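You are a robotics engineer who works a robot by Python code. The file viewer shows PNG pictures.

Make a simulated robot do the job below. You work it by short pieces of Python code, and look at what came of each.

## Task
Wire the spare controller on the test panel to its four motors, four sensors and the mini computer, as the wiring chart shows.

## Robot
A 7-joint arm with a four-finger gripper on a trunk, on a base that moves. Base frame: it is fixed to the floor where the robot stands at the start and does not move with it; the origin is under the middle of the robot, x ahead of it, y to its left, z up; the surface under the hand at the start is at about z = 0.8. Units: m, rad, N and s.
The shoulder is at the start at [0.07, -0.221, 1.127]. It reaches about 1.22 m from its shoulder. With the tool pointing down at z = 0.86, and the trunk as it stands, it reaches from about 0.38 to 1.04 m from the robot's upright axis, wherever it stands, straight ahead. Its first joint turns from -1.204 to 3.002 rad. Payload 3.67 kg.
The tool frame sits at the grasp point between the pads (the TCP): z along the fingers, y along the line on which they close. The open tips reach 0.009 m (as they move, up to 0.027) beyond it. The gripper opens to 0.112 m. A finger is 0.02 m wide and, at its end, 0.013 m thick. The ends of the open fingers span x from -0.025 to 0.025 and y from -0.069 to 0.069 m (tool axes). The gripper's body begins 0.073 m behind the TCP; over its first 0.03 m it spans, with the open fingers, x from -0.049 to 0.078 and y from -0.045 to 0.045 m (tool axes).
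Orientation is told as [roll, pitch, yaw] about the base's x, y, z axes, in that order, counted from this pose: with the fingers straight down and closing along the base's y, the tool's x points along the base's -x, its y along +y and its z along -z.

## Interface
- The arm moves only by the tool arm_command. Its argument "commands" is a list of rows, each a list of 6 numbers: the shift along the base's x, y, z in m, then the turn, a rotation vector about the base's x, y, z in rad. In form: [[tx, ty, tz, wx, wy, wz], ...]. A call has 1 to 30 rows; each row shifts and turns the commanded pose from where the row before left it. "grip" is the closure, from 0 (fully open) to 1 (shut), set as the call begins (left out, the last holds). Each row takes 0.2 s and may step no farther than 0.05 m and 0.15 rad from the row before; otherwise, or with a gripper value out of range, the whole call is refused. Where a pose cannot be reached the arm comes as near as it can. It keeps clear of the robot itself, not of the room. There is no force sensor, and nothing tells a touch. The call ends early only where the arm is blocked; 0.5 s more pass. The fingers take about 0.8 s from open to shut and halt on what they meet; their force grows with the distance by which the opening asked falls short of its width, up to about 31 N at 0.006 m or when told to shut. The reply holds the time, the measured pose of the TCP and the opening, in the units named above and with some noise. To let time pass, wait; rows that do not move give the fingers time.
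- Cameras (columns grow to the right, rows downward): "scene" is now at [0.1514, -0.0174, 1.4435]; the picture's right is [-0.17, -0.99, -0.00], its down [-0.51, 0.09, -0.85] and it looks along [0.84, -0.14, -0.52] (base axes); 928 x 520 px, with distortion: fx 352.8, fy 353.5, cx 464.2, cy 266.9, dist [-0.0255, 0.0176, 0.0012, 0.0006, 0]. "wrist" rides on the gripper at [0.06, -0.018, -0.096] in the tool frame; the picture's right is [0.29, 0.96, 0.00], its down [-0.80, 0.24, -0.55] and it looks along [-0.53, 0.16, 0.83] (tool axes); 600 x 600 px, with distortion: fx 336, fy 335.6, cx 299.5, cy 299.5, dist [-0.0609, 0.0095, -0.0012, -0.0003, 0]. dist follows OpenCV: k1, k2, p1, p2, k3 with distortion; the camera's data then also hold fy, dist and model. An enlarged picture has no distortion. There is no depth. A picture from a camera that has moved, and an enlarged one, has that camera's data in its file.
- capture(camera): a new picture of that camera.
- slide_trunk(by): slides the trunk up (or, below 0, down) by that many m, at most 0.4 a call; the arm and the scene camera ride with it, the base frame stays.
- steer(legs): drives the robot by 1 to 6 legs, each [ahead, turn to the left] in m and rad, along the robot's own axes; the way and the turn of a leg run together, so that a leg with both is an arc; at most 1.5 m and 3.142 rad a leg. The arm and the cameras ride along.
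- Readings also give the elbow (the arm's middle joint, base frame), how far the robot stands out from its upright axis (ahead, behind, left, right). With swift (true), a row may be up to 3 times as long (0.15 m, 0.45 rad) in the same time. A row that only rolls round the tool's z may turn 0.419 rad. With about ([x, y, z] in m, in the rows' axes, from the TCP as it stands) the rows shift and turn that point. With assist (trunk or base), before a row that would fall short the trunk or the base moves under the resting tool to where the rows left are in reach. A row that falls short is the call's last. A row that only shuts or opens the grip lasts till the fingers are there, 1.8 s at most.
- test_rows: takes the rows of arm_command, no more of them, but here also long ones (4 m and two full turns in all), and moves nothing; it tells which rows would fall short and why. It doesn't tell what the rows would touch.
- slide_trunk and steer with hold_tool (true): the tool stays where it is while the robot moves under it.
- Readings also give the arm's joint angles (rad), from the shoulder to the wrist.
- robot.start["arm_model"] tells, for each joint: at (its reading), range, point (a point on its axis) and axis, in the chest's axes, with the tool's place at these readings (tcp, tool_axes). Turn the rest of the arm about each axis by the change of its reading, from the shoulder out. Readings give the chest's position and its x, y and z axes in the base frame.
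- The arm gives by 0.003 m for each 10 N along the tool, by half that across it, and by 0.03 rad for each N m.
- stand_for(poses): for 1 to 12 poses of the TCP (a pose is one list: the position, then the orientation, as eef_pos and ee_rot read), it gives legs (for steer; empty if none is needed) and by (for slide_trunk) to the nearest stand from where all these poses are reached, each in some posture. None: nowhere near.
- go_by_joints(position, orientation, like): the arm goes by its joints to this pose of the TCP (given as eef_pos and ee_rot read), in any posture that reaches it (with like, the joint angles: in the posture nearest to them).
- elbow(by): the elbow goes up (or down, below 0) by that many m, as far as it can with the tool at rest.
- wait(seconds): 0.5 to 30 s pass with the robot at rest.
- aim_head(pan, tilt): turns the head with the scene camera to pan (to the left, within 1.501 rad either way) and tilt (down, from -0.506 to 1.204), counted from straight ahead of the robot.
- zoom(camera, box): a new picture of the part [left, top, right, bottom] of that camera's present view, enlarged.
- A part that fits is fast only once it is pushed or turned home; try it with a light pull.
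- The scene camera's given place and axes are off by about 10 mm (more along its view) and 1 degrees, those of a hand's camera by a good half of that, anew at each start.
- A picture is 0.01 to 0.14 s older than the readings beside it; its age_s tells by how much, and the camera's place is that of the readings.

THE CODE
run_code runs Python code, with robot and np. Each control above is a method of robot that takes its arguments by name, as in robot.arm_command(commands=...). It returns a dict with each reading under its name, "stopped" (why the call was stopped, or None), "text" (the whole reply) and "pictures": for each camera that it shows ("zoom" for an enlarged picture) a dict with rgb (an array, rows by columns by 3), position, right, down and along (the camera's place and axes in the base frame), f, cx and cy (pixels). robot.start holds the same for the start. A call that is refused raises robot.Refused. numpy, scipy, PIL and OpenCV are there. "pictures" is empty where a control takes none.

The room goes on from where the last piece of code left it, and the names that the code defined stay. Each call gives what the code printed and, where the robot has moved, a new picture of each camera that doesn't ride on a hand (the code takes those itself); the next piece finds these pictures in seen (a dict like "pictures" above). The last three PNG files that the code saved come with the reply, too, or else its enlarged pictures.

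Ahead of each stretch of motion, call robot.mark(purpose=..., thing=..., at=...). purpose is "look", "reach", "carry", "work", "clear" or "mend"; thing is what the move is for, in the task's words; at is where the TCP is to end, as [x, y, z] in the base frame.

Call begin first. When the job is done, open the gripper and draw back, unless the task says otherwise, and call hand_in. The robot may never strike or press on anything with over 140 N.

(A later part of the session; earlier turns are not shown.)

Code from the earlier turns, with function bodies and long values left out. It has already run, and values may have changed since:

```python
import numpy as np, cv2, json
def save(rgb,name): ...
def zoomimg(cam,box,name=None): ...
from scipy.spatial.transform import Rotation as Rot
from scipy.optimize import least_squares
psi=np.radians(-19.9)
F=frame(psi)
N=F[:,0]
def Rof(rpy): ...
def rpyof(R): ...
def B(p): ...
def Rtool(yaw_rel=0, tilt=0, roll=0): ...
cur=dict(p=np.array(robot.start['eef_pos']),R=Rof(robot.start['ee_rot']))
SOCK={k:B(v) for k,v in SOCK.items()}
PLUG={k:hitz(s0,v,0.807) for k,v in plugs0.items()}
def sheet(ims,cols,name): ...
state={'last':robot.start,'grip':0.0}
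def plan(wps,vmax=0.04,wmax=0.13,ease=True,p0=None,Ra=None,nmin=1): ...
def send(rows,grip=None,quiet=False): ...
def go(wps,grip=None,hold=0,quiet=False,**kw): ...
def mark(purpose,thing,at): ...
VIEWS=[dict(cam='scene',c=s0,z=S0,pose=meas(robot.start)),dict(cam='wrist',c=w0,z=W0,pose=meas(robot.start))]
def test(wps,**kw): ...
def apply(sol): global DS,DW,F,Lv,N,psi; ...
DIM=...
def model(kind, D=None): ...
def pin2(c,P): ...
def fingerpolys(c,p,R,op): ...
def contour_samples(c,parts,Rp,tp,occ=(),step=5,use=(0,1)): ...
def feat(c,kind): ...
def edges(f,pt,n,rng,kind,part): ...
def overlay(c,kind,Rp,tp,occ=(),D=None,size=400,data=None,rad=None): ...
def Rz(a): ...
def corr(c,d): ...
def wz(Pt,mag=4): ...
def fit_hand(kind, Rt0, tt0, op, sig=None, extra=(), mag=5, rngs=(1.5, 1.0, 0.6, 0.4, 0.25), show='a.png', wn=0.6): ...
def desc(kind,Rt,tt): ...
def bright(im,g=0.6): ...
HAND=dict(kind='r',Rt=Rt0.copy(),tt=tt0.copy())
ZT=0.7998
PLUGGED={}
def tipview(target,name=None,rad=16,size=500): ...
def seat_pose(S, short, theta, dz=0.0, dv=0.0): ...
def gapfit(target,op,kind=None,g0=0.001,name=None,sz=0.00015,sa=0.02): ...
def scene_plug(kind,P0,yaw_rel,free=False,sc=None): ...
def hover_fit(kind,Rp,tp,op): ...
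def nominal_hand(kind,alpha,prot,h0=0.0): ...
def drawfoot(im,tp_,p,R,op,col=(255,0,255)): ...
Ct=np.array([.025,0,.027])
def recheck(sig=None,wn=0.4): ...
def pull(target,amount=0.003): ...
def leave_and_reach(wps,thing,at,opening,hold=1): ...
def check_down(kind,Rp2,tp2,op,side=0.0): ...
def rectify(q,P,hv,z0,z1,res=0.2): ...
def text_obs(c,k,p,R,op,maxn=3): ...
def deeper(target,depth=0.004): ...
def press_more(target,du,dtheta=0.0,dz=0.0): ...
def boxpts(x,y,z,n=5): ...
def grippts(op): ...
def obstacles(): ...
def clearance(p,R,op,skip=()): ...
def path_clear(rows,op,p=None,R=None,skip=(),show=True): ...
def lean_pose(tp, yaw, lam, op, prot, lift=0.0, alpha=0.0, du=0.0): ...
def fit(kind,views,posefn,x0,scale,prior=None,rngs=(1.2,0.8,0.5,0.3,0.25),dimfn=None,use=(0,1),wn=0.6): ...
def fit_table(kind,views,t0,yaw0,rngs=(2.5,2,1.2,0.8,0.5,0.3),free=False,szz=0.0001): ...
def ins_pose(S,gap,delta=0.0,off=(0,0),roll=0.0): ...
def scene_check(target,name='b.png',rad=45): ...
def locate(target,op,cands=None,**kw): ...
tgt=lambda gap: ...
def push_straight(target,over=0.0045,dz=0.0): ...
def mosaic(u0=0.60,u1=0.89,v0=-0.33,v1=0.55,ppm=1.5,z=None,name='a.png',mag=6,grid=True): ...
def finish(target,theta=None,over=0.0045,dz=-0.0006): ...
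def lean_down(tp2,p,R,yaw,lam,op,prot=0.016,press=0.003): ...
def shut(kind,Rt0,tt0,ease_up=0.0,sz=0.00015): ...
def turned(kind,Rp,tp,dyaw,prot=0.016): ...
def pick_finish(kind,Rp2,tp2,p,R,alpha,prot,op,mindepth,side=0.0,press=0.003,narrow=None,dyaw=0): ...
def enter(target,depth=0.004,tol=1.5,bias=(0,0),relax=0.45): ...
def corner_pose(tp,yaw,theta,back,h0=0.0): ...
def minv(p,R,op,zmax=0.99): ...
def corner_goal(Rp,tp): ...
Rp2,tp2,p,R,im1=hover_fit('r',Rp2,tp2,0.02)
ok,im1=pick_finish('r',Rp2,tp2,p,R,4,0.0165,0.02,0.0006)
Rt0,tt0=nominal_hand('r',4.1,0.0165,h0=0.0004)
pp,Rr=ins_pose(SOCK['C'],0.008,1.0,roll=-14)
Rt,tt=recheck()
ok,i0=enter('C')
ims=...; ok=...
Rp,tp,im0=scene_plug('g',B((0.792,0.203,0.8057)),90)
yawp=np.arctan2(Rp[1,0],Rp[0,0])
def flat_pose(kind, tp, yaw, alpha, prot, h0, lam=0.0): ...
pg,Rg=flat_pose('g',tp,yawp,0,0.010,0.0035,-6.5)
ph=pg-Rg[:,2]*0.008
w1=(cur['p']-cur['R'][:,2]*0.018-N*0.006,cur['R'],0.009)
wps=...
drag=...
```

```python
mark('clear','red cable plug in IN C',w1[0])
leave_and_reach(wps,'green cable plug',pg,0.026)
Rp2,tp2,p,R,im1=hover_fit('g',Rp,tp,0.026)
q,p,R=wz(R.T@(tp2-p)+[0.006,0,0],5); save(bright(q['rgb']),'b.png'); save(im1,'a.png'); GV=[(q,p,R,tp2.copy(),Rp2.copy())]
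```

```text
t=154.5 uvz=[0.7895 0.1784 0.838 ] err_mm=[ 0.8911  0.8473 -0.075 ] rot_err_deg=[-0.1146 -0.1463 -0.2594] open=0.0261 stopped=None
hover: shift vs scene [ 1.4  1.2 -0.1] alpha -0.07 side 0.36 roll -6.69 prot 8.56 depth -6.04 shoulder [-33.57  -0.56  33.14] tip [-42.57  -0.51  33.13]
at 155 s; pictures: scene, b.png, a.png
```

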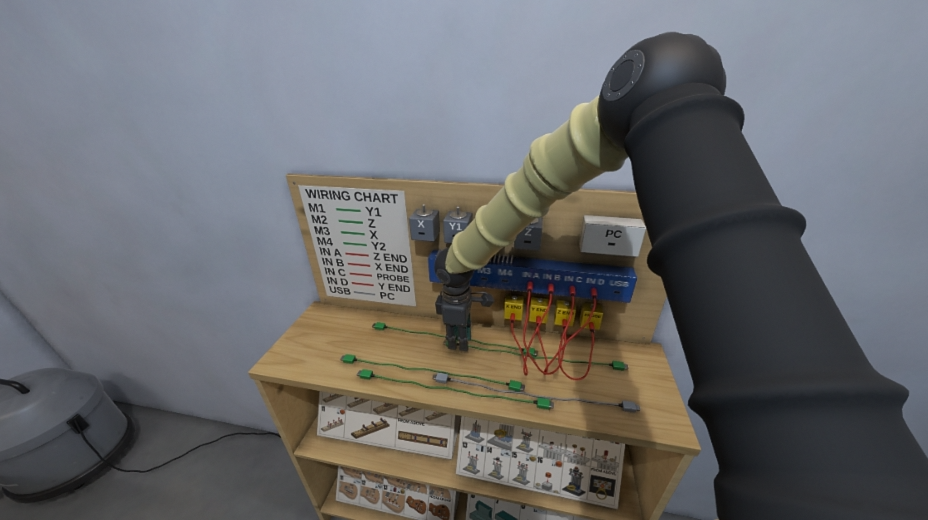

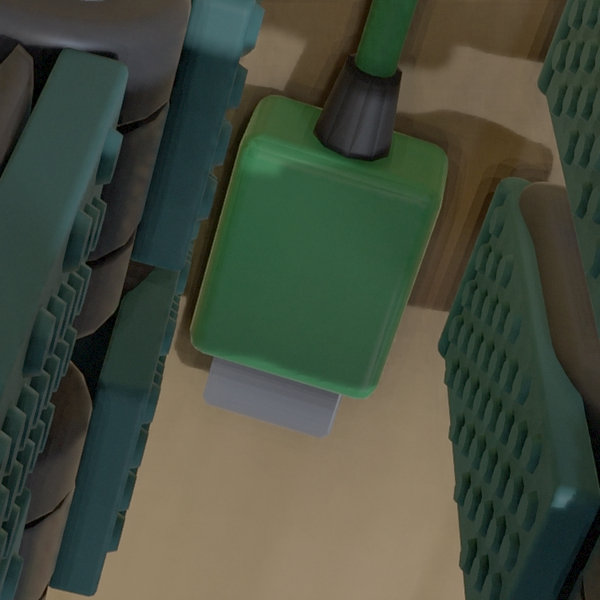

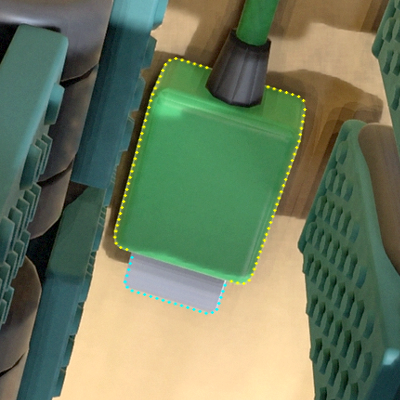

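```python
pg,Rg=flat_pose('g',tp2,np.arctan2(Rp2[1,0],Rp2[0,0]),0,0.009,0.0038,-6.5)
go([(cur['p']+pg-p,cur['R'],0.005)],hold=1,ease=False)
Rp3,tp3,p,R,im1=hover_fit('g',Rp2,tp2,0.026)
r=send([[0.]*6],grip=1.0); assert abs(r['opening']-0.0195)<0.0018
Rt0=np.diag([-1.,1,-1]); tt0=R.T@(tp3-p); tt0[1]=0
Rt,tt,x,sd,info=fit_hand('g',Rt0,tt0,0.0195,sig=[.003,.0005,.002,.1,.05,.02],mag=5); print(desc('g',Rt,tt),sd*1000); HAND.update(kind='g',Rt=Rt,tt=tt,op=.0195)
q,occ,Rw,tw,p,R=info; save(overlay(dict(q,rgb=bright(q['rgb'],.7)),'g',Rw,tw,occ,size=500),'a.png')
def place_pose(sh_uv,hdg,lift=0.0005):
    Rw=Rz(psi+np.radians(hdg)); R=Rw@HAND['Rt'].T
    return B((sh_uv[0],sh_uv[1],ZT+DIM[HAND['kind']]['H']/2+lift))-R@HAND['tt'],R
ps,Rs=place_pose((0.733,0.502),92)
wps=[(cur['p']+F@np.array([-0.018,0.004,0.03]),cur['R'],0.015),(B((0.722,0.235,0.875)),Rtool(98,0,-2),0.035),(B((0.705,0.34,0.875)),Rtool(97,0,0),0.035),(ps+F@np.array([-0.008,-0.02,0.035]),Rs,0.03),(ps+[0,0,0.004],Rs,0.012)]
assert path_clear(plan(wps),0.02)>0.004
mark('carry','green cable, out from under the red loops',ps)
go(wps,hold=1)
im,tp_=mosaic(0.60,0.89,-0.2,0.62,1.5,name='b.png')
```

```text
t=155.2 uvz=[0.791  0.1763 0.8311] err_mm=[ 0.8725 -0.745   0.9841] rot_err_deg=[-0.1146 -0.1463 -0.2594] open=0.0261 stopped=None
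hover: shift vs scene [-0.9 -1.1  0.2] alpha -0.11 side 0.59 roll -6.61 prot 9.92 depth 0.56 shoulder [-34.92  -0.65  26.51] tip [-43.92  -0.56  26.49]
t=155.8 uvz=[0.7912 0.1761 0.8311] err_mm=[ 1.0752 -0.9878  0.9841] rot_err_deg=[-0.1147  0.0251  0.1415] open=0.021 stopped=None
alpha 2.04 side -0.55 roll -5.20 prot 9.02 depth 2.61 shoulder [-34.1   -0.48  24.74] tip [-43.09  -0.57  25.06] [ 0.601   0.1695  0.815  15.1645 16.686   9.683 ]
min clearance 16.4 mm wrist-Y1 at row 0/16; end 114.3 body-board
t=159.3 uvz=[0.7342 0.4667 0.8318] err_mm=[ 2.2464 -0.2972 -1.7535] rot_err_deg=[ 0.13    0.2846 -0.1458] open=0.021 stopped=None
at 159 s; pictures: scene, a.png, b.png
```

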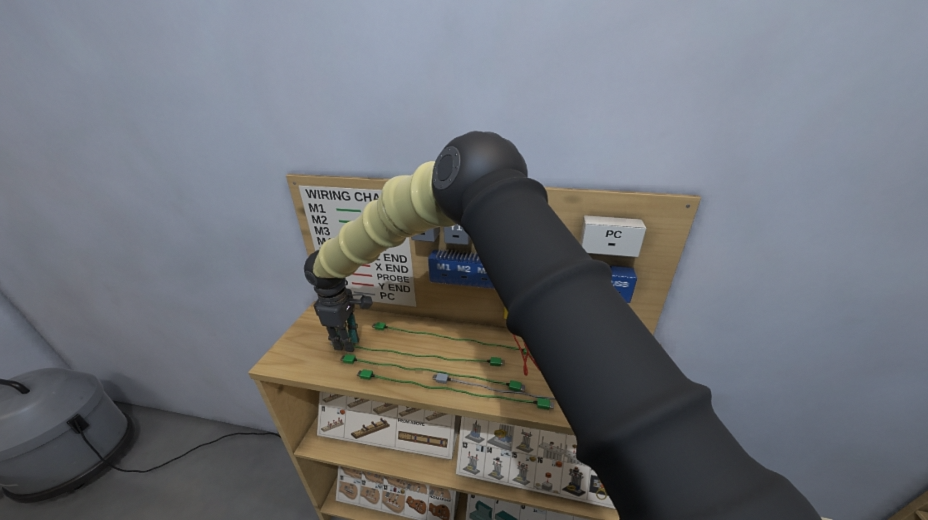

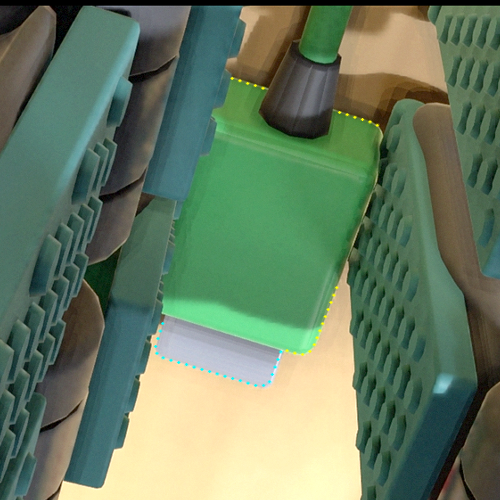

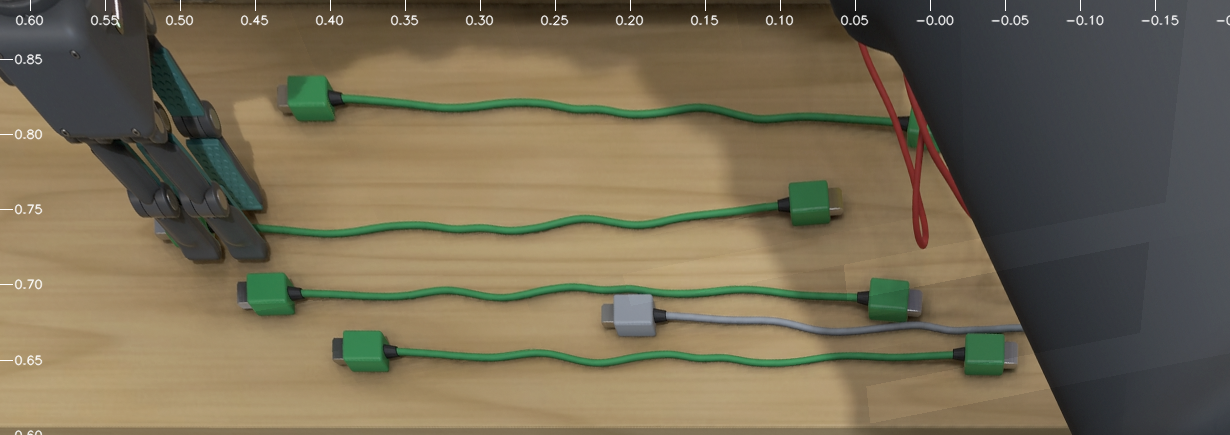

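```python
Rp,tp,im0=scene_plug('g',B((0.821,0.412,0.8057)),90); yawp=np.arctan2(Rp[1,0],Rp[0,0])
pg,Rg=flat_pose('g',tp,yawp,0,0.009,0.003,-1)
go([(cur['p']-[0,0,0.0012],cur['R'],0.003)],ease=False,quiet=True)
w1=(cur['p']+[0,0,0.022],cur['R'],0.012)
wps=[w1,(pg+F@np.array([-0.02,0.01,0.04]),Rg,0.035),(pg+[0,0,0.02],Rg,0.02),(pg+[0,0,0.008],Rg,0.01)]
assert path_clear(plan(wps),0.028)>0.004; print(test(wps))
mark('clear','green cable plug',w1[0])
leave_and_reach(wps,'rear green cable plug',pg,0.028)
Rp2,tp2,p,R,im1=hover_fit('g',Rp,tp,0.028); sheet([im0,im1],2,'a.png')
```

```text
plug shoulder [0.8203 0.4232 0.8056] yaw 90.4
min clearance 16.8 mm wrist-board at row 7/9; end 16.8 wrist-board
every row is in reach
t=162.5 uvz=[0.8222 0.39   0.835 ] err_mm=[ 2.102   0.8006 -2.7959] rot_err_deg=[ 0.1713  0.0844 -0.0812] open=0.0284 stopped=None
hover: shift vs scene [ 0.2  0.4 -0. ] alpha 0.39 side -0.08 roll -0.68 prot 7.79 depth -2.30 shoulder [-32.78   0.34  29.35] tip [-41.78   0.33  29.41]
at 163 s; pictures: scene, a.png
```

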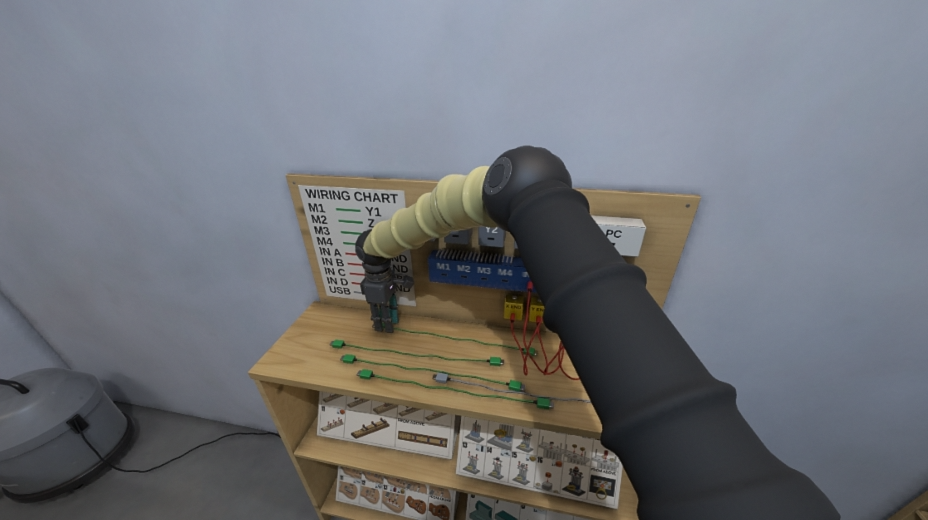

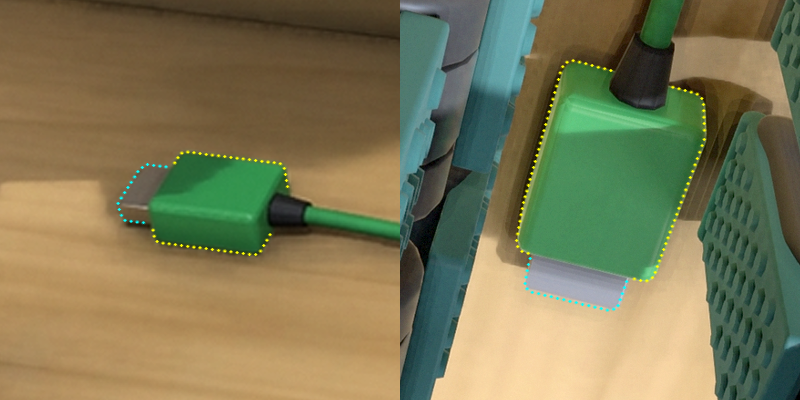

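```python
pg,Rg=flat_pose('g',tp2,np.arctan2(Rp2[1,0],Rp2[0,0]),0,0.009,0.003,-1)
go([(cur['p']+pg-p,cur['R'],0.005)],hold=1,ease=False,quiet=True)
Rp3,tp3,p,R,im1=hover_fit('g',Rp2,tp2,0.028)
r=send([[0.]*6],grip=1.0); assert abs(r['opening']-0.0198)<0.0018
Rt0=np.diag([-1.,1,-1]); tt0=R.T@(tp3-p); tt0[1]=0
Rt,tt,x,sd,info=fit_hand('g',Rt0,tt0,0.0195,sig=[.003,.0005,.001,.02,.02,.02],mag=5); print(desc('g',Rt,tt),sd*1000); HAND.update(kind='g',Rt=Rt,tt=tt,op=.0195)
ps,Rs=place_pose((0.785,0.535),90)
wps=[(cur['p']+F@np.array([-0.012,-0.004,0.03]),cur['R'],0.015),(B((0.745,0.365,0.97)),Rtool(98,0,0),0.04),(B((0.728,0.385,1.055)),Rtool(98,0,0),0.035),(B((0.755,0.46,0.95)),Rtool(93,0,0),0.04),(ps+F@np.array([-0.003,-0.004,0.03]),Rs,0.035),(ps+[0,0,0.004],Rs,0.012)]
assert path_clear(plan(wps),0.02)>0.004; print(test(wps))
mark('carry','rear green cable, out from under the red loops',ps)
go(wps,hold=1)
im,tp_=mosaic(0.60,0.89,-0.2,0.62,1.5,name='b.png')
```

```text
hover: shift vs scene [-0.4  1.6  0.1] alpha 0.32 side -0.09 roll -0.78 prot 9.75 depth 2.13 shoulder [-34.76  -0.39  24.93] tip [-43.76  -0.41  24.98]
t=164.1 uvz=[0.8217 0.3876 0.8304] err_mm=[ 2.1109 -0.561  -2.3965] rot_err_deg=[ 0.1713  0.0844 -0.0812] open=0.0198 stopped=None
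alpha 2.24 side 0.60 roll -0.38 prot 9.29 depth 2.30 shoulder [-34.37  -0.27  25.06] tip [-43.37  -0.18  25.42] [ 0.5433  0.1539  0.7387 15.3345 15.1276  9.9284]
min clearance 17.6 mm wrist-board at row 0/18; end 50.4 wrist-board
every row is in reach
t=168.1 uvz=[0.7861 0.4993 0.8327] err_mm=[ 1.873  -0.3987 -1.1459] rot_err_deg=[ 0.2753 -0.0761 -0.0546] open=0.0198 stopped=None
at 168 s; pictures: scene, b.png
```

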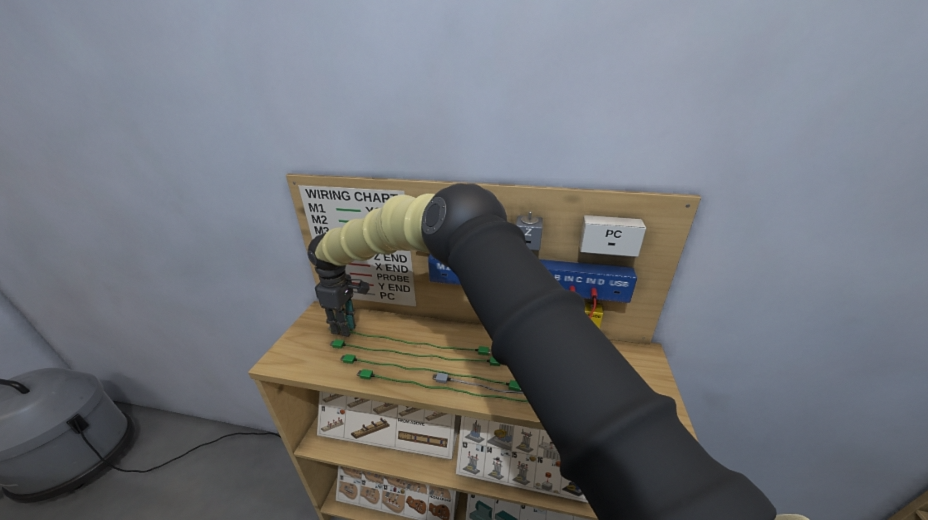

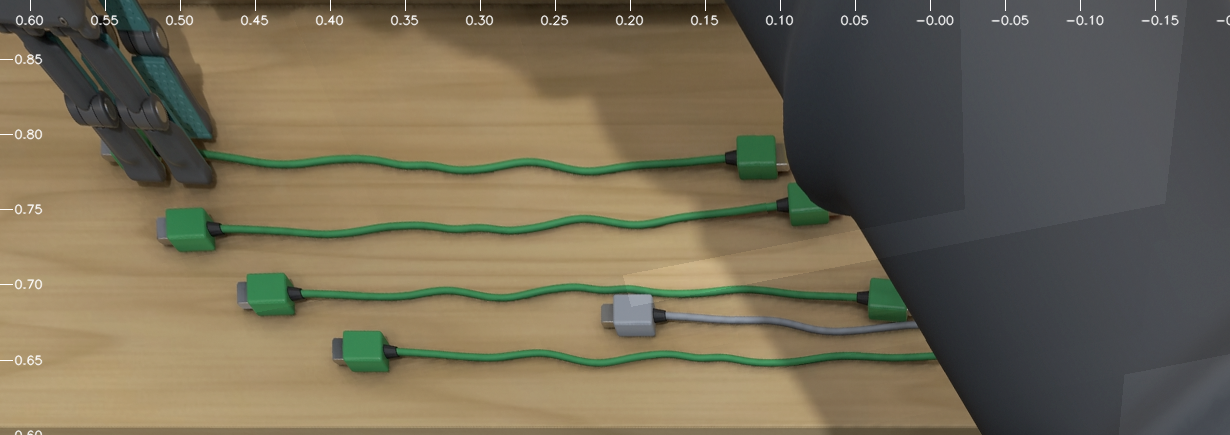

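```python
Rp,tp,im0=scene_plug('g',B((0.782,0.115,0.8057)),-89); yawp=np.arctan2(Rp[1,0],Rp[0,0])
def gpose(kind,Rp,tp,alpha,prot,dyaw=0,lam=0.0,h0=0.0):
    Rn,tn=turned(kind,Rp,tp,dyaw,prot); return flat_pose(kind,tn,np.arctan2(Rn[1,0],Rn[0,0]),alpha,prot,h0+abs(np.radians(lam))*0.02,lam)
for dy,lam in((0,0),(4,0),(4,1),(5,1),(6,1),(3,2)):
    p_,R_=gpose('g',Rp,tp,10.3,0.0145,dy,lam); print(dy,lam,clearance(p_,R_,.026),clearance(p_+[0,0,0.03],R_,.026))
pg,Rg=gpose('g',Rp,tp,10.3,0.0145,4,1.2)
im,tp_=mosaic(0.70,0.84,0.03,0.22,4,name=None); drawfoot(im,tp_,pg,Rg,0.026); sheet([im[:560,:760],cv2.resize(im0,(760,560))],2,'a.png')
```

```text
plug shoulder [0.7816 0.1026 0.8056] yaw -88.4
0 0 (np.float64(-7.381143445672755e-05), 'wrist', 'Y1') (np.float64(-0.002179393516771544), 'wrist', 'Y1')
4 0 (np.float64(0.00307965861364549), 'wrist', 'Y1') (np.float64(0.0024228863223914906), 'wrist', 'Y1')
4 1 (np.float64(0.007673150768295667), 'wrist', 'Y1') (np.float64(0.006629699191525562), 'wrist', 'Y1')
5 1 (np.float64(0.008956712330548622), 'wrist', 'Y1') (np.float64(0.007821153074223153), 'wrist', 'Y1')
6 1 (np.float64(0.010252134283867953), 'wrist', 'Y1') (np.float64(0.009024813250337216), 'wrist', 'Y1')
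3 2 (np.float64(0.011254039490089629), 'wrist', 'Y1') (np.float64(0.009781474994982386), 'wrist', 'Y1')
at 168 s; pictures: a.png
```

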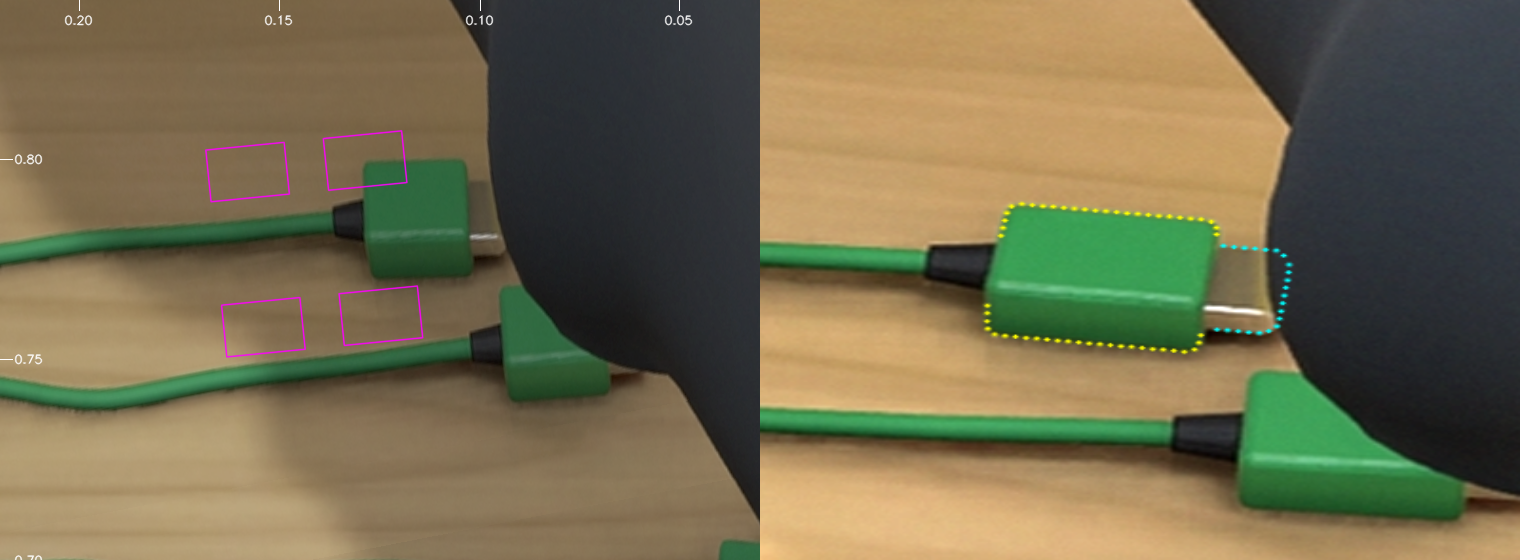

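```python
go([(cur['p']-[0,0,0.0015],cur['R'],0.003)],ease=False,quiet=True)
w1=(cur['p']+[0,0,0.022],cur['R'],0.012)
wps=[w1,(B((0.73,0.36,0.90)),Rtool(30,3,0),0.04),(B((0.735,0.21,0.90)),Rtool(-45,7,0),0.04),(pg+F@np.array([-0.008,0.003,0.04]),Rg,0.03),(pg+[0,0,0.018],Rg,0.02),(pg+[0,0,0.005],Rg,0.01)]
assert path_clear(plan(wps),0.027)>0.004; print(test(wps))
mark('clear','rear green cable plug',w1[0])
leave_and_reach(wps,'green cable plug for M1',pg,0.0265)
Rp2,tp2,p,R,im1=hover_fit('g',Rp,tp,0.0265); save(im1,'a.png'); save(bright(zoomimg('wrist',[180,130,420,370])['rgb']),'b.png'); print(state['last']['joint angles'],state['last']['elbow'])
```

```text
min clearance 8.6 mm wrist-Y1 at row 27/29; end 8.6 wrist-Y1
every row is in reach
t=175.4 uvz=[0.7802 0.1446 0.8359] err_mm=[ 2.0351 -1.6838 -0.348 ] rot_err_deg=[-0.0916  0.2145 -0.1549] open=0.0259 stopped=None
hover: shift vs scene [ 0.6 -0.2 -0.1] alpha 10.41 side -3.97 roll 1.06 prot 14.32 depth -9.04 shoulder [-37.33  -2.42  38.43] tip [-46.16  -3.04  40.05]
[2.274, -0.22, 0.0, 1.663, -0.051, -0.658, 2.054] [0.48, -0.1094, 1.4251]
at 175 s; pictures: scene, a.png, b.png
```

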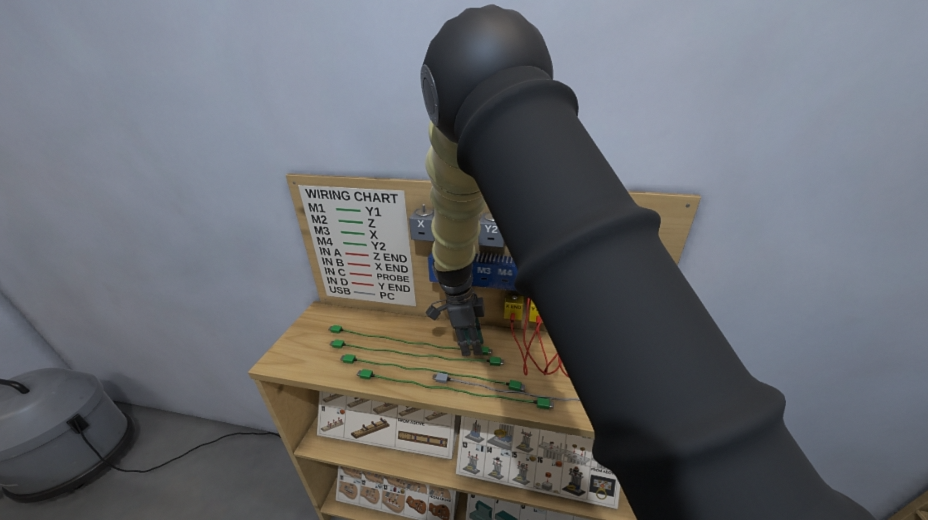

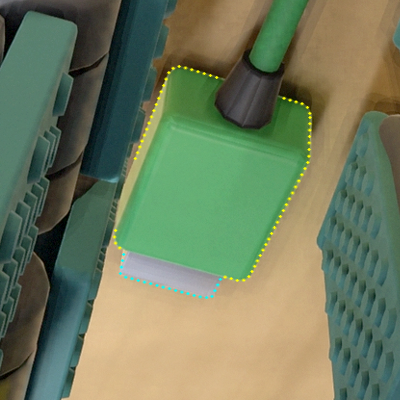

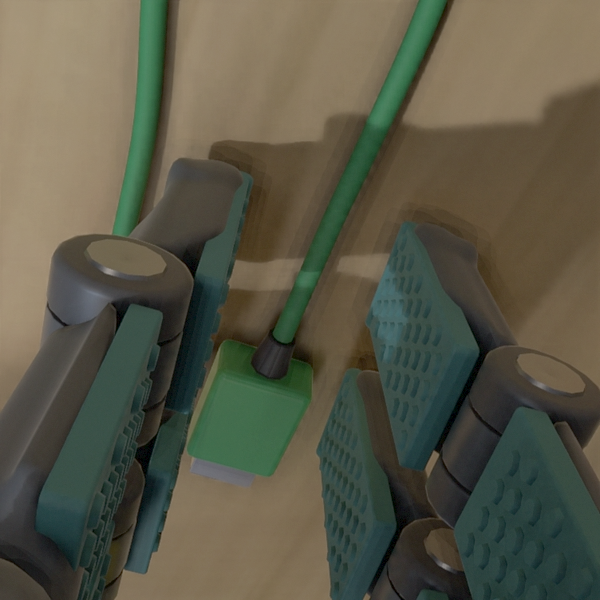

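```python
def down_flat(kind,Rp2,tp2,p,R,alpha,prot,op,dyaw=0,lam=0,side=0.0,press=0.003,h0=0.0):
    pg,Rg=gpose(kind,Rp2,tp2,alpha,prot,dyaw,lam,h0); d=pg-p; d[2]=0
    dR=Rot.from_matrix(Rg@R.T).as_rotvec(); Rn=Rg@R.T@cur['R'] if np.linalg.norm(dR)>0.025 else cur['R']
    end=cur['p']+d+Rg[:,1]*side; end[2]=pg[2]-press; wps=[(end,Rn,0.004)]
    if side:
        m1=cur['p']+d+Rg[:,1]*side*0.15; m1[2]=pg[2]+0.0012; m2=end.copy(); m2[2]=pg[2]+0.0008
        wps=[(m1,Rn,0.004),(m2,Rn,0.004)]+wps
    go(wps,hold=1,ease=False,wmax=0.06,quiet=True)
    Rp3,tp3,p,R,im1=hover_fit(kind,Rp2,tp2+Rg[:,1]*side*0.6,op); ch=(p+R@Ct)[2]-ZT
    print('corner height',round(ch*1000,1),'z err',round((p-cur['p'])[2]*1000,1))
    Rt,tt,x,sd,info=fit_hand(kind,R.T@Rp3,R.T@(tp3-p),op,sig=[.005,.003,.003,.004,.004,.05],mag=6,rngs=(0.8,0.5,0.3,0.25)); print('free',desc(kind,Rt,tt),'sd z',round(sd[2]*1000,2))
    return Rt,tt,im1
Rt,tt,im1=down_flat('g',Rp2,tp2,p,R,10.3,0.0145,0.026,dyaw=4,lam=1.2)
dep=(tt-np.array([-.025,0,.027]))@Rt[:,2]; save(im1,'a.png'); assert dep>-0.0052
Rt0,tt0=nominal_hand('g',10.35,0.0145,h0=0.0007)
im0=shut('g',Rt0,tt0); 
Rt,tt,x,sd,info=fit_hand('g',HAND['Rt'],HAND['tt'],0.0195,sig=[.005,.002,.003,.05,.05,.05],mag=6,rngs=(0.6,0.4,0.3,0.25)); print('free',desc('g',Rt,tt),sd*1000)
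sheet([im1,im0],2,'a.png')
```

```text
hover: shift vs scene [-0.5 -1.   0.2] alpha 10.24 side -4.25 roll 1.23 prot 16.19 depth -5.36 shoulder [-39.93  -1.29  35.14] tip [-48.77  -1.96  36.74]
corner height 2.4 z err 5.0
free alpha 11.00 side -4.19 roll 1.47 prot 15.21 depth -4.16 shoulder [-39.07  -1.5   33.96] tip [-47.88  -2.16  35.67] sd z 0.28
t=176.8 uvz=[0.778  0.1468 0.8309] err_mm=[0.9756 0.3717 2.652 ] rot_err_deg=[-0.0916  0.2145 -0.1549] open=0.0198 stopped=None
held: alpha 11.23 side -0.26 roll -0.04 prot 14.96 depth -3.76 shoulder [-38.94  -0.59  33.6 ] tip [-47.77  -0.63  35.36]
free alpha 9.50 side -0.38 roll -1.29 prot 16.81 depth -6.26 shoulder [-40.55  -0.01  35.95] tip [-49.42  -0.07  37.43] [ 1.2222  0.2772  1.139  14.7129 18.3872  8.5426]
at 177 s; pictures: scene, a.png
```

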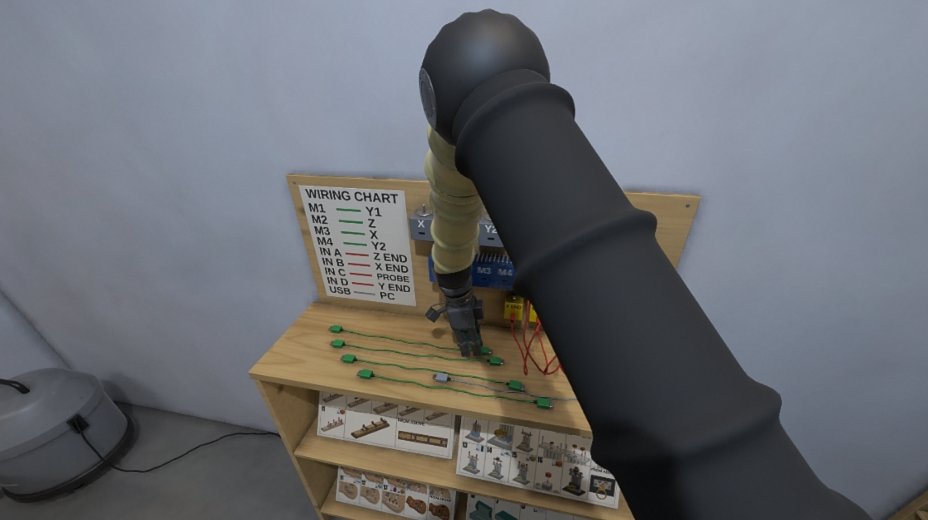

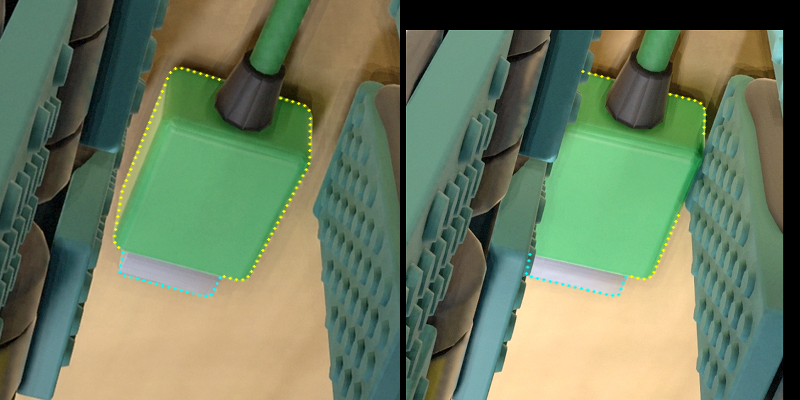

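```python
def fit_dims(kind,items,keys,W):
    # items: (picture, occluders, R, t); every view gets its own place and heading, the sizes are shared
    D=dict(DIM[kind],W=W); D.setdefault('c2',0.001); nk=len(keys)
    x=np.r_[[D[k] for k in keys],np.zeros(4*len(items))]; x0=x.copy(); fs=[feat(it[0],kind) for it in items]
    pose=lambda y,i:(Rz(y[nk+4*i+3])@items[i][2],items[i][3]+y[nk+4*i:nk+4*i+3])
    dims=lambda y:{**D,**dict(zip(keys,y[:nk]))}
    for rg in(1.2,0.8,0.5,0.4,0.3):
        data=[]; parts=model(kind,dims(x))
        for i,(c,occ,_,_) in enumerate(items):
            Rp,tp=pose(x,i); s=c['f']/((tp-c['position'])@c['along'])/1000
            for j,X,pt,n in contour_samples(c,parts,Rp,tp,occ,step=0.5*s)[0]:
                o,w=edges(fs[i],pt,n,rg*s,kind,j); data.append((i,j,pt+o[:,None]*n,n,w/s))
        def res(y):
            pp=model(kind,dims(y)); out=[]
            for i,j,e,n,w in data:
                Rp,tp=pose(y,i); u=pin2(items[i][0],pp[j]@Rp.T+tp); out.append(((u@n.T).max(0)-(e*n).sum(1))*w/0.1)
            return np.r_[np.concatenate(out),(y[:nk]-x0[:nk])/0.0005]
        x=least_squares(res,x,x_scale=0.001,loss='soft_l1').x
    print({k:round(v*1000,2) for k,v in dims(x).items()},(x[nk:].reshape(-1,4)*1000).round(1))
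    return dims(x),[overlay(dict(items[i][0],rgb=bright(items[i][0]['rgb'],.7)),kind,*pose(x,i),items[i][1],D=dims(x),size=450) for i in range(len(items))]
items=[]
for k,hd in(('g4R',-90.1),('g1R',-90)):
    Rq=Rz(psi+np.radians(hd)); items.append((corr(VIEWS[4]['z'][k],DW),(),Rq,PLUG[k]+Rq[:,0]*.0126))
q,p_,R_,t_,Rq=GV[0]; items.append((q,fingerpolys(q,p_,R_,.026),Rz(np.arctan2(Rq[1,0],Rq[0,0])),t_))
Dg,ims=fit_dims('g',items,['L','H','rr','l','w','h','ch','c2'],0.0195); sheet(ims,3,'a.png')
```

```text
{'L': np.float64(25.26), 'W': 19.5, 'H': np.float64(11.84), 'rr': np.float64(1.79), 'l': np.float64(9.04), 'w': np.float64(13.74), 'h': np.float64(4.5), 'ch': np.float64(1.31), 'c2': np.float64(1.41)} [[ 0.8 -0.6  2.6 -3.9]
 [-1.8 -0.1  2.4 -2.1]
 [-0.1 -0.3  0.5 -2.4]]
at 177 s; pictures: a.png
```

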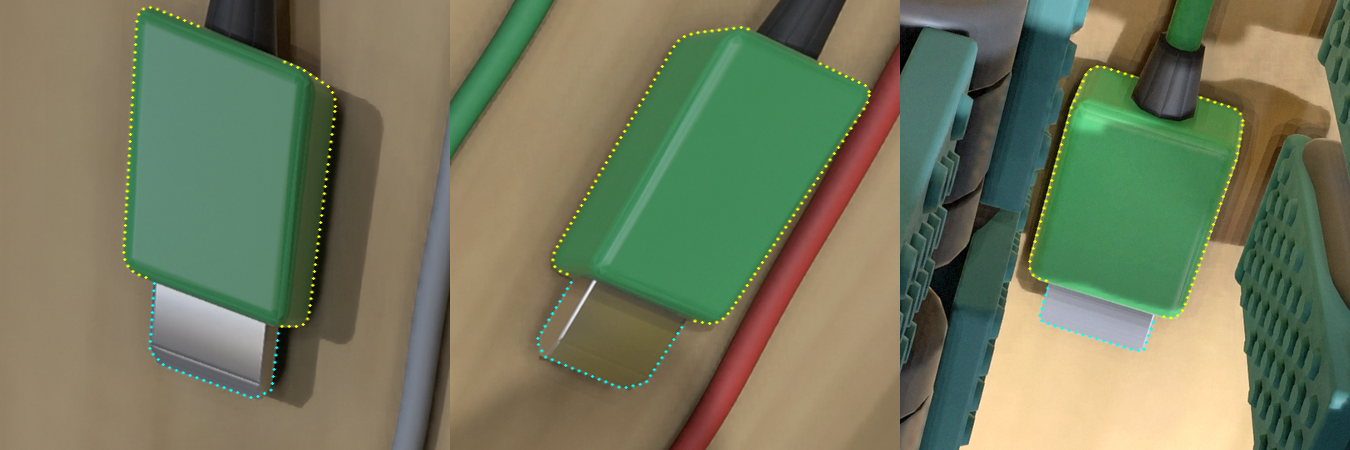

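```python
DIM['g'].update(L=.0255,W=.0197,H=.01195,rr=.0018,l=.0091,w=.0139,h=.0045,ch=.0013,c2=.0012)
Rt0,tt0=nominal_hand('g',10.3,0.015,h0=0.0008); Rt0=Rt0@Rot.from_rotvec([np.radians(-0.6),0,0]).as_matrix()
Rt,tt,x,sd,info=fit_hand('g',Rt0,tt0,0.0197,sig=[.003,.0005,.0002,.012,.005,.01],mag=6); print(desc('g',Rt,tt),sd*1000); HAND.update(Rt=Rt,tt=tt,op=.0197)
Rt,tt,x,sd,info=fit_hand('g',HAND['Rt'],HAND['tt'],0.0197,sig=[.005,.002,.003,.05,.05,.05],mag=6,rngs=(0.6,0.4,0.3,0.25)); print('free',desc('g',Rt,tt),sd*1000)
pp,Rr=ins_pose(SOCK['M1'],0.008,2.0); print(np.degrees(rpyof(Rr)),clearance(*ins_pose(SOCK['M1'],-0.004,2.0),0.02),clearance(*seat_pose(SOCK['M1'],0,13.4),0.02))
wps=[(cur['p']+F@np.array([-0.01,0.002,0.028]),cur['R'],0.012),(B((0.735,0.185,0.93)),Rtool(-50,11,0),0.035),(B((0.735,0.222,1.0)),Rtool(-8,12,0),0.035),(pp-N*0.022,Rr,0.025),(pp,Rr,0.011)]
assert path_clear(plan(wps),0.02)>0.003; print(test(wps))
mark('carry','green cable plug to M1',pp)
go(wps,hold=1)
Rt,tt=recheck(); 
p2,R2=locate('M1',0.0197,verbose=True); save(tipview('M1',rad=20),'a.png'); save(bright(state['loc']['c']['rgb']),'w.png')
```

```text
alpha 10.93 side -0.61 roll 0.60 prot 15.30 depth -3.94 shoulder [-39.27  -0.69  33.76] tip [-48.2   -0.79  35.48] [ 0.4213  0.1218  0.3993 13.1212  7.7137  6.4651]
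free alpha 10.32 side -1.04 roll 0.31 prot 15.76 depth -4.62 shoulder [-39.67  -0.59  34.37] tip [-48.62  -0.76  36.  ] [ 1.0944  0.2672  1.0046 14.4947 17.5387  8.8185]
[  0.5887 -12.9322 -20.9193] (np.float64(0.007518720982390925), 'bump', 'Y1') (np.float64(0.003575775988706731), 'bump', 'Y1')
min clearance 10.6 mm wrist-Y1 at row 0/17; end 19.5 bump-Y1
every row is in reach
t=180.7 uvz=[0.781  0.2248 1.0043] err_mm=[ 0.4598 -0.9966 -0.6659] rot_err_deg=[ 0.0976 -0.1878 -0.1433] open=0.0198 stopped=None
recheck: tip moved [-0.12 -0.24  0.12] alpha 11.05 side -0.97 roll 0.96 prot 15.46 depth -3.98 shoulder [-39.4   -0.88  33.86] tip [-48.33  -1.03  35.6 ]
M1 1.0 [0.   0.23 0.41]
M1 1.0 [0.   0.21 0.4 ]
M1 1.0 [0.  0.2 0.4]
sock M1 0.58 [0.  0.9 0.7]
M2 0.91 [ 0.   -0.31  0.56]
M3 1.0 [-0.    1.4   0.56]
M3 1.0 [0.   1.38 0.45]
M3 1.0 [0.   1.4  0.57]
locate M1: used m1 m1 m1 M1 m2 m3 m3 m3 (max res 5.6) | tip rel [-8.95 -0.43  0.13] up/left/roll [ 2.24 -0.12  0.04] | vs cmd [-1.05 -0.33 -0.1 ]
at 181 s; pictures: scene, a.png, w.png
```

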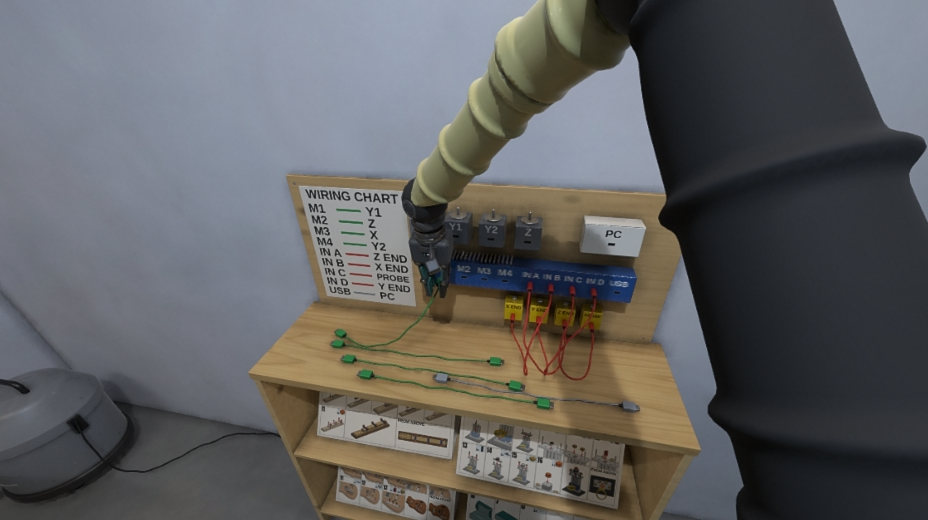

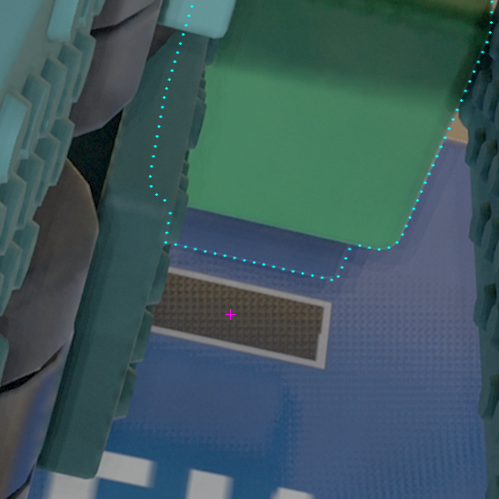

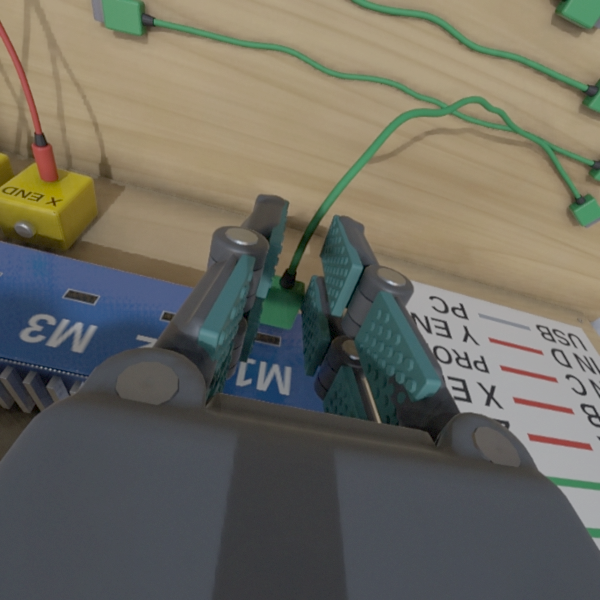

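```python
import inspect
mark('work','green plug into M1',cur['p']+N*0.022)
ok,im=enter('M1',0.003)
print(ok, state['last']['opening'])
save(im,'e.png')
```

```text
locate M1: used m1 m1 m1 m2 m2 m2 m3 m3 m3 (max res 0.3) | tip rel [ 1.17  0.26 -0.23] up/left/roll [ 1.61 -0.23 -0.04] | vs cmd [-2.61  0.4   0.71]
True 0.0198
at 182 s; pictures: scene, e.png
```

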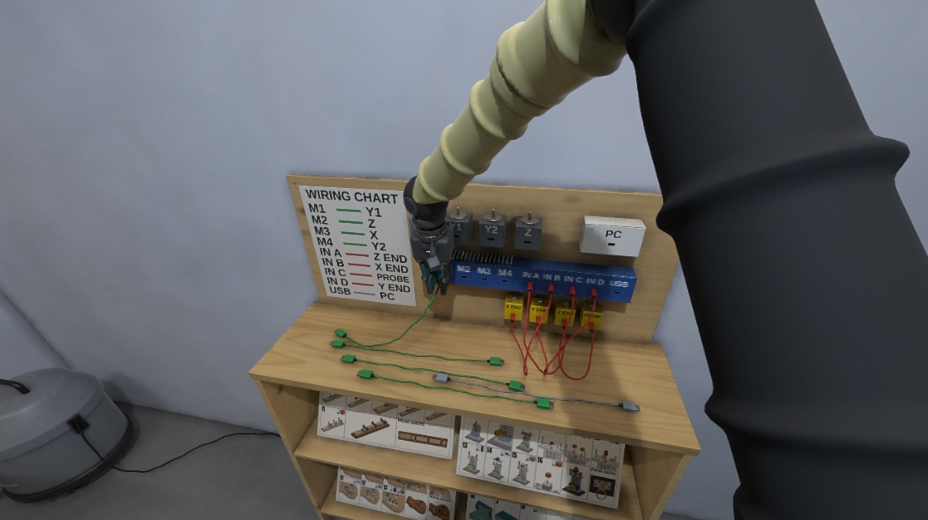

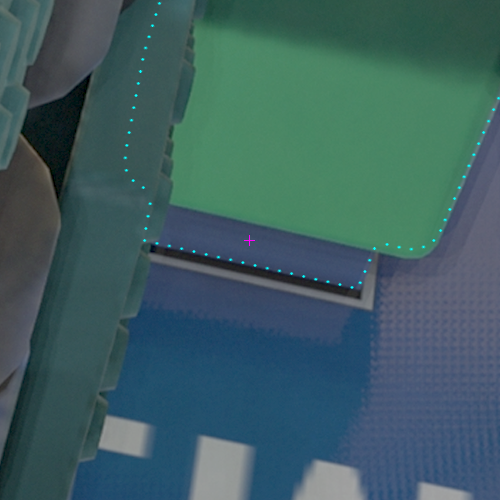

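```python
L=state['loc']
go([(cur['p']+N*0.004,cur['R'],0.003)],hold=1,ease=False,quiet=True)
locate('M1',HAND['op'],usetarget=False)
print(state['last']['opening'])
g,im=gapfit('M1',HAND['op'],g0=0.004)
save(np.hstack([cv2.resize(tipview('M1'),(500,500)),im]),'e.png')
```

```text
locate M1: used m1 m1 m1 m2 m2 m2 m3 m3 m3 (max res 0.5) | tip rel [ 3.21  0.11 -0.06] up/left/roll [ 1.53 -0.1  -0.01] | vs cmd [-4.54  0.11  0.97]
0.0198
gap M1: 5.83 mm  v,z [0.12 0.03] rot [ 0.5 -1.2  0.4] sd 0.30 | hand: alpha 11.27 side -0.13 roll 0.07 prot 15.38 depth -3.51 shoulder [-39.4   -0.7   33.44] tip [-48.32  -0.72  35.22]
at 183 s; pictures: scene, e.png
```

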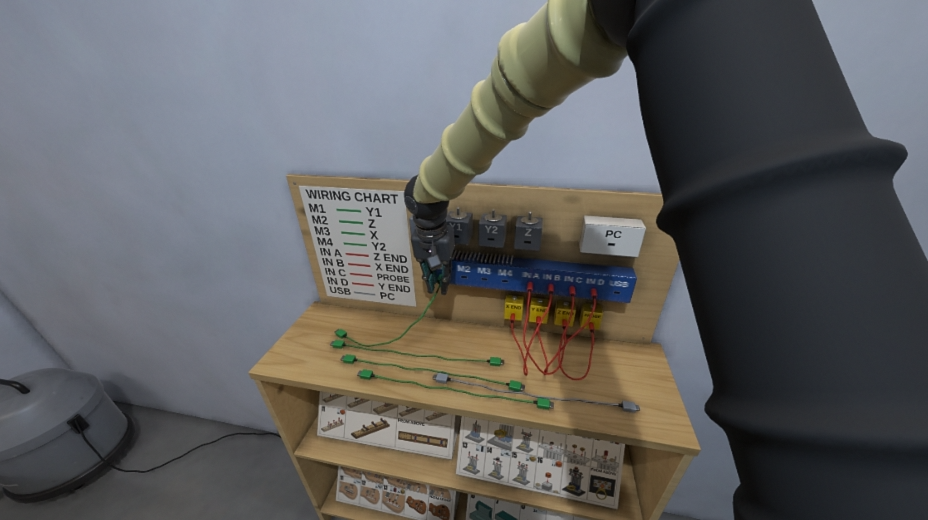

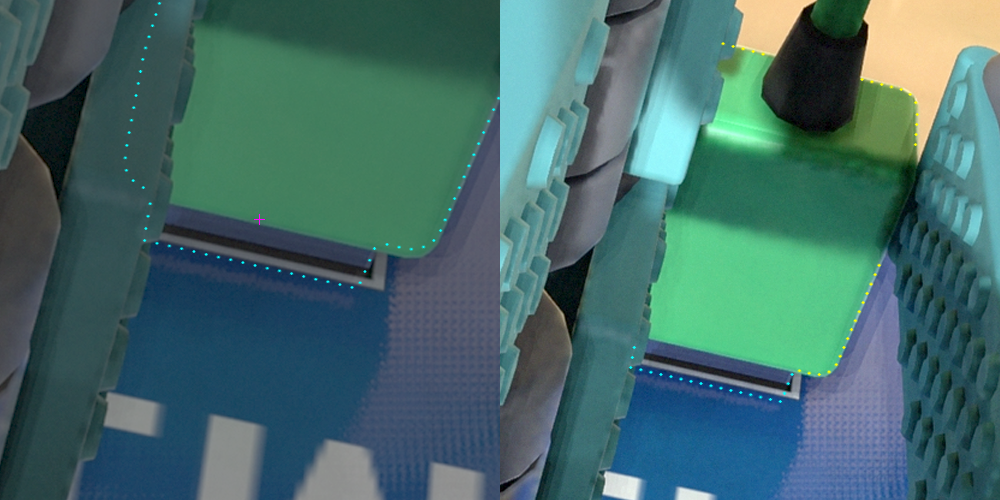

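```python
ok,ims=finish('M1',theta=13.4,over=0.005)
print(ok,state['last']['opening'])
save(np.hstack(ims),'e.png')
```

```text
t=183.8 uvz=[0.7996 0.2253 1.0064] err_mm=[-7.2753 -0.8489  2.1856] rot_err_deg=[-0.1823  0.9787 -0.0987] open=0.0198 stopped=None
locate M1: used m1 m1 m1 m2 m2 m2 m3 m3 m3 (max res 0.2) | tip rel [ 9.8  -0.16  2.41] up/left/roll [ 1.95 -0.49 -0.77] | vs cmd [-8.59  0.24  3.21]
gap M1: -0.13 mm  v,z [0.36 0.03] rot [-0.9 -0.   0.1] sd 0.27 | hand: alpha 12.84 side -0.00 roll 0.73 prot 14.83 depth -5.49 shoulder [-38.24  -0.25  35.65] tip [-47.11  -0.25  37.67]
t=185.1 uvz=[0.7979 0.2262 1.0053] err_mm=[2.5574 0.0729 1.0856] rot_err_deg=[-0.1246 -0.4536 -0.1443] open=0.0198 stopped=None
locate M1: used m1 m1 m1 m2 m2 m2 m3 m3 m3 (max res 0.6) | tip rel [ 9.62 -0.19  2.55] up/left/roll [ 3.49 -0.7  -0.64] | vs cmd [2.2  0.37 1.86]
gap M1: 0.35 mm  v,z [0.36 0.04] rot [-0.5 -0.7  0.1] sd 0.29 | hand: alpha 13.75 side 0.23 roll 0.42 prot 14.55 depth -5.11 shoulder [-37.92  -0.26  35.42] tip [-46.76  -0.22  37.59]
True 0.0198
at 185 s; pictures: scene, e.png
```

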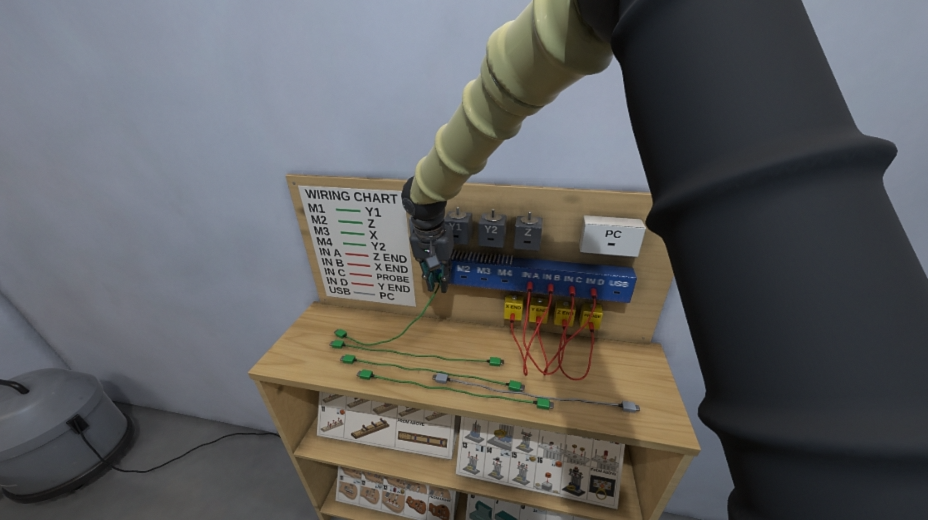

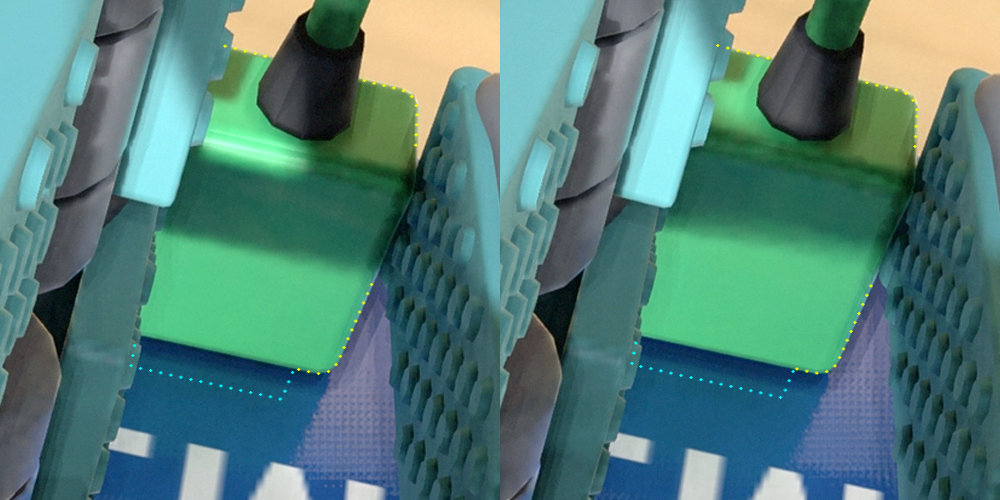

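```python
PLUGGED['M1']='g1R'
print(DIM)
```

```text
{'r': {'L': 0.026, 'W': 0.0117, 'H': 0.0117, 'rr': 0.0015, 'l': 0.0137, 'w': 0.003, 'h': 0.0035, 'ch': 0.002}, 'g': {'L': 0.0255, 'W': 0.0197, 'H': 0.01195, 'rr': 0.0018, 'l': 0.0091, 'w': 0.0139, 'h': 0.0045, 'ch': 0.0013, 'c2': 0.0012}, 'u': {'L': 0.025, 'W': 0.019, 'H': 0.01, 'rr': 0.0015, 'l': 0.009, 'w': 0.012, 'h': 0.0045, 'ch': 0.0015}}
at 185 s; pictures: none, as the robot has not moved
```

```python
im,tp_=mosaic(0.60,0.89,-0.30,0.58,1.5,name='a.png')
Rp,tp,im2=scene_plug('g',B((0.752,0.08,ZT+0.006)),-88)
save(im2,'b.png')
```

```text
plug shoulder [0.7518 0.0683 0.8058] yaw -85.9
at 185 s; pictures: a.png, b.png
```

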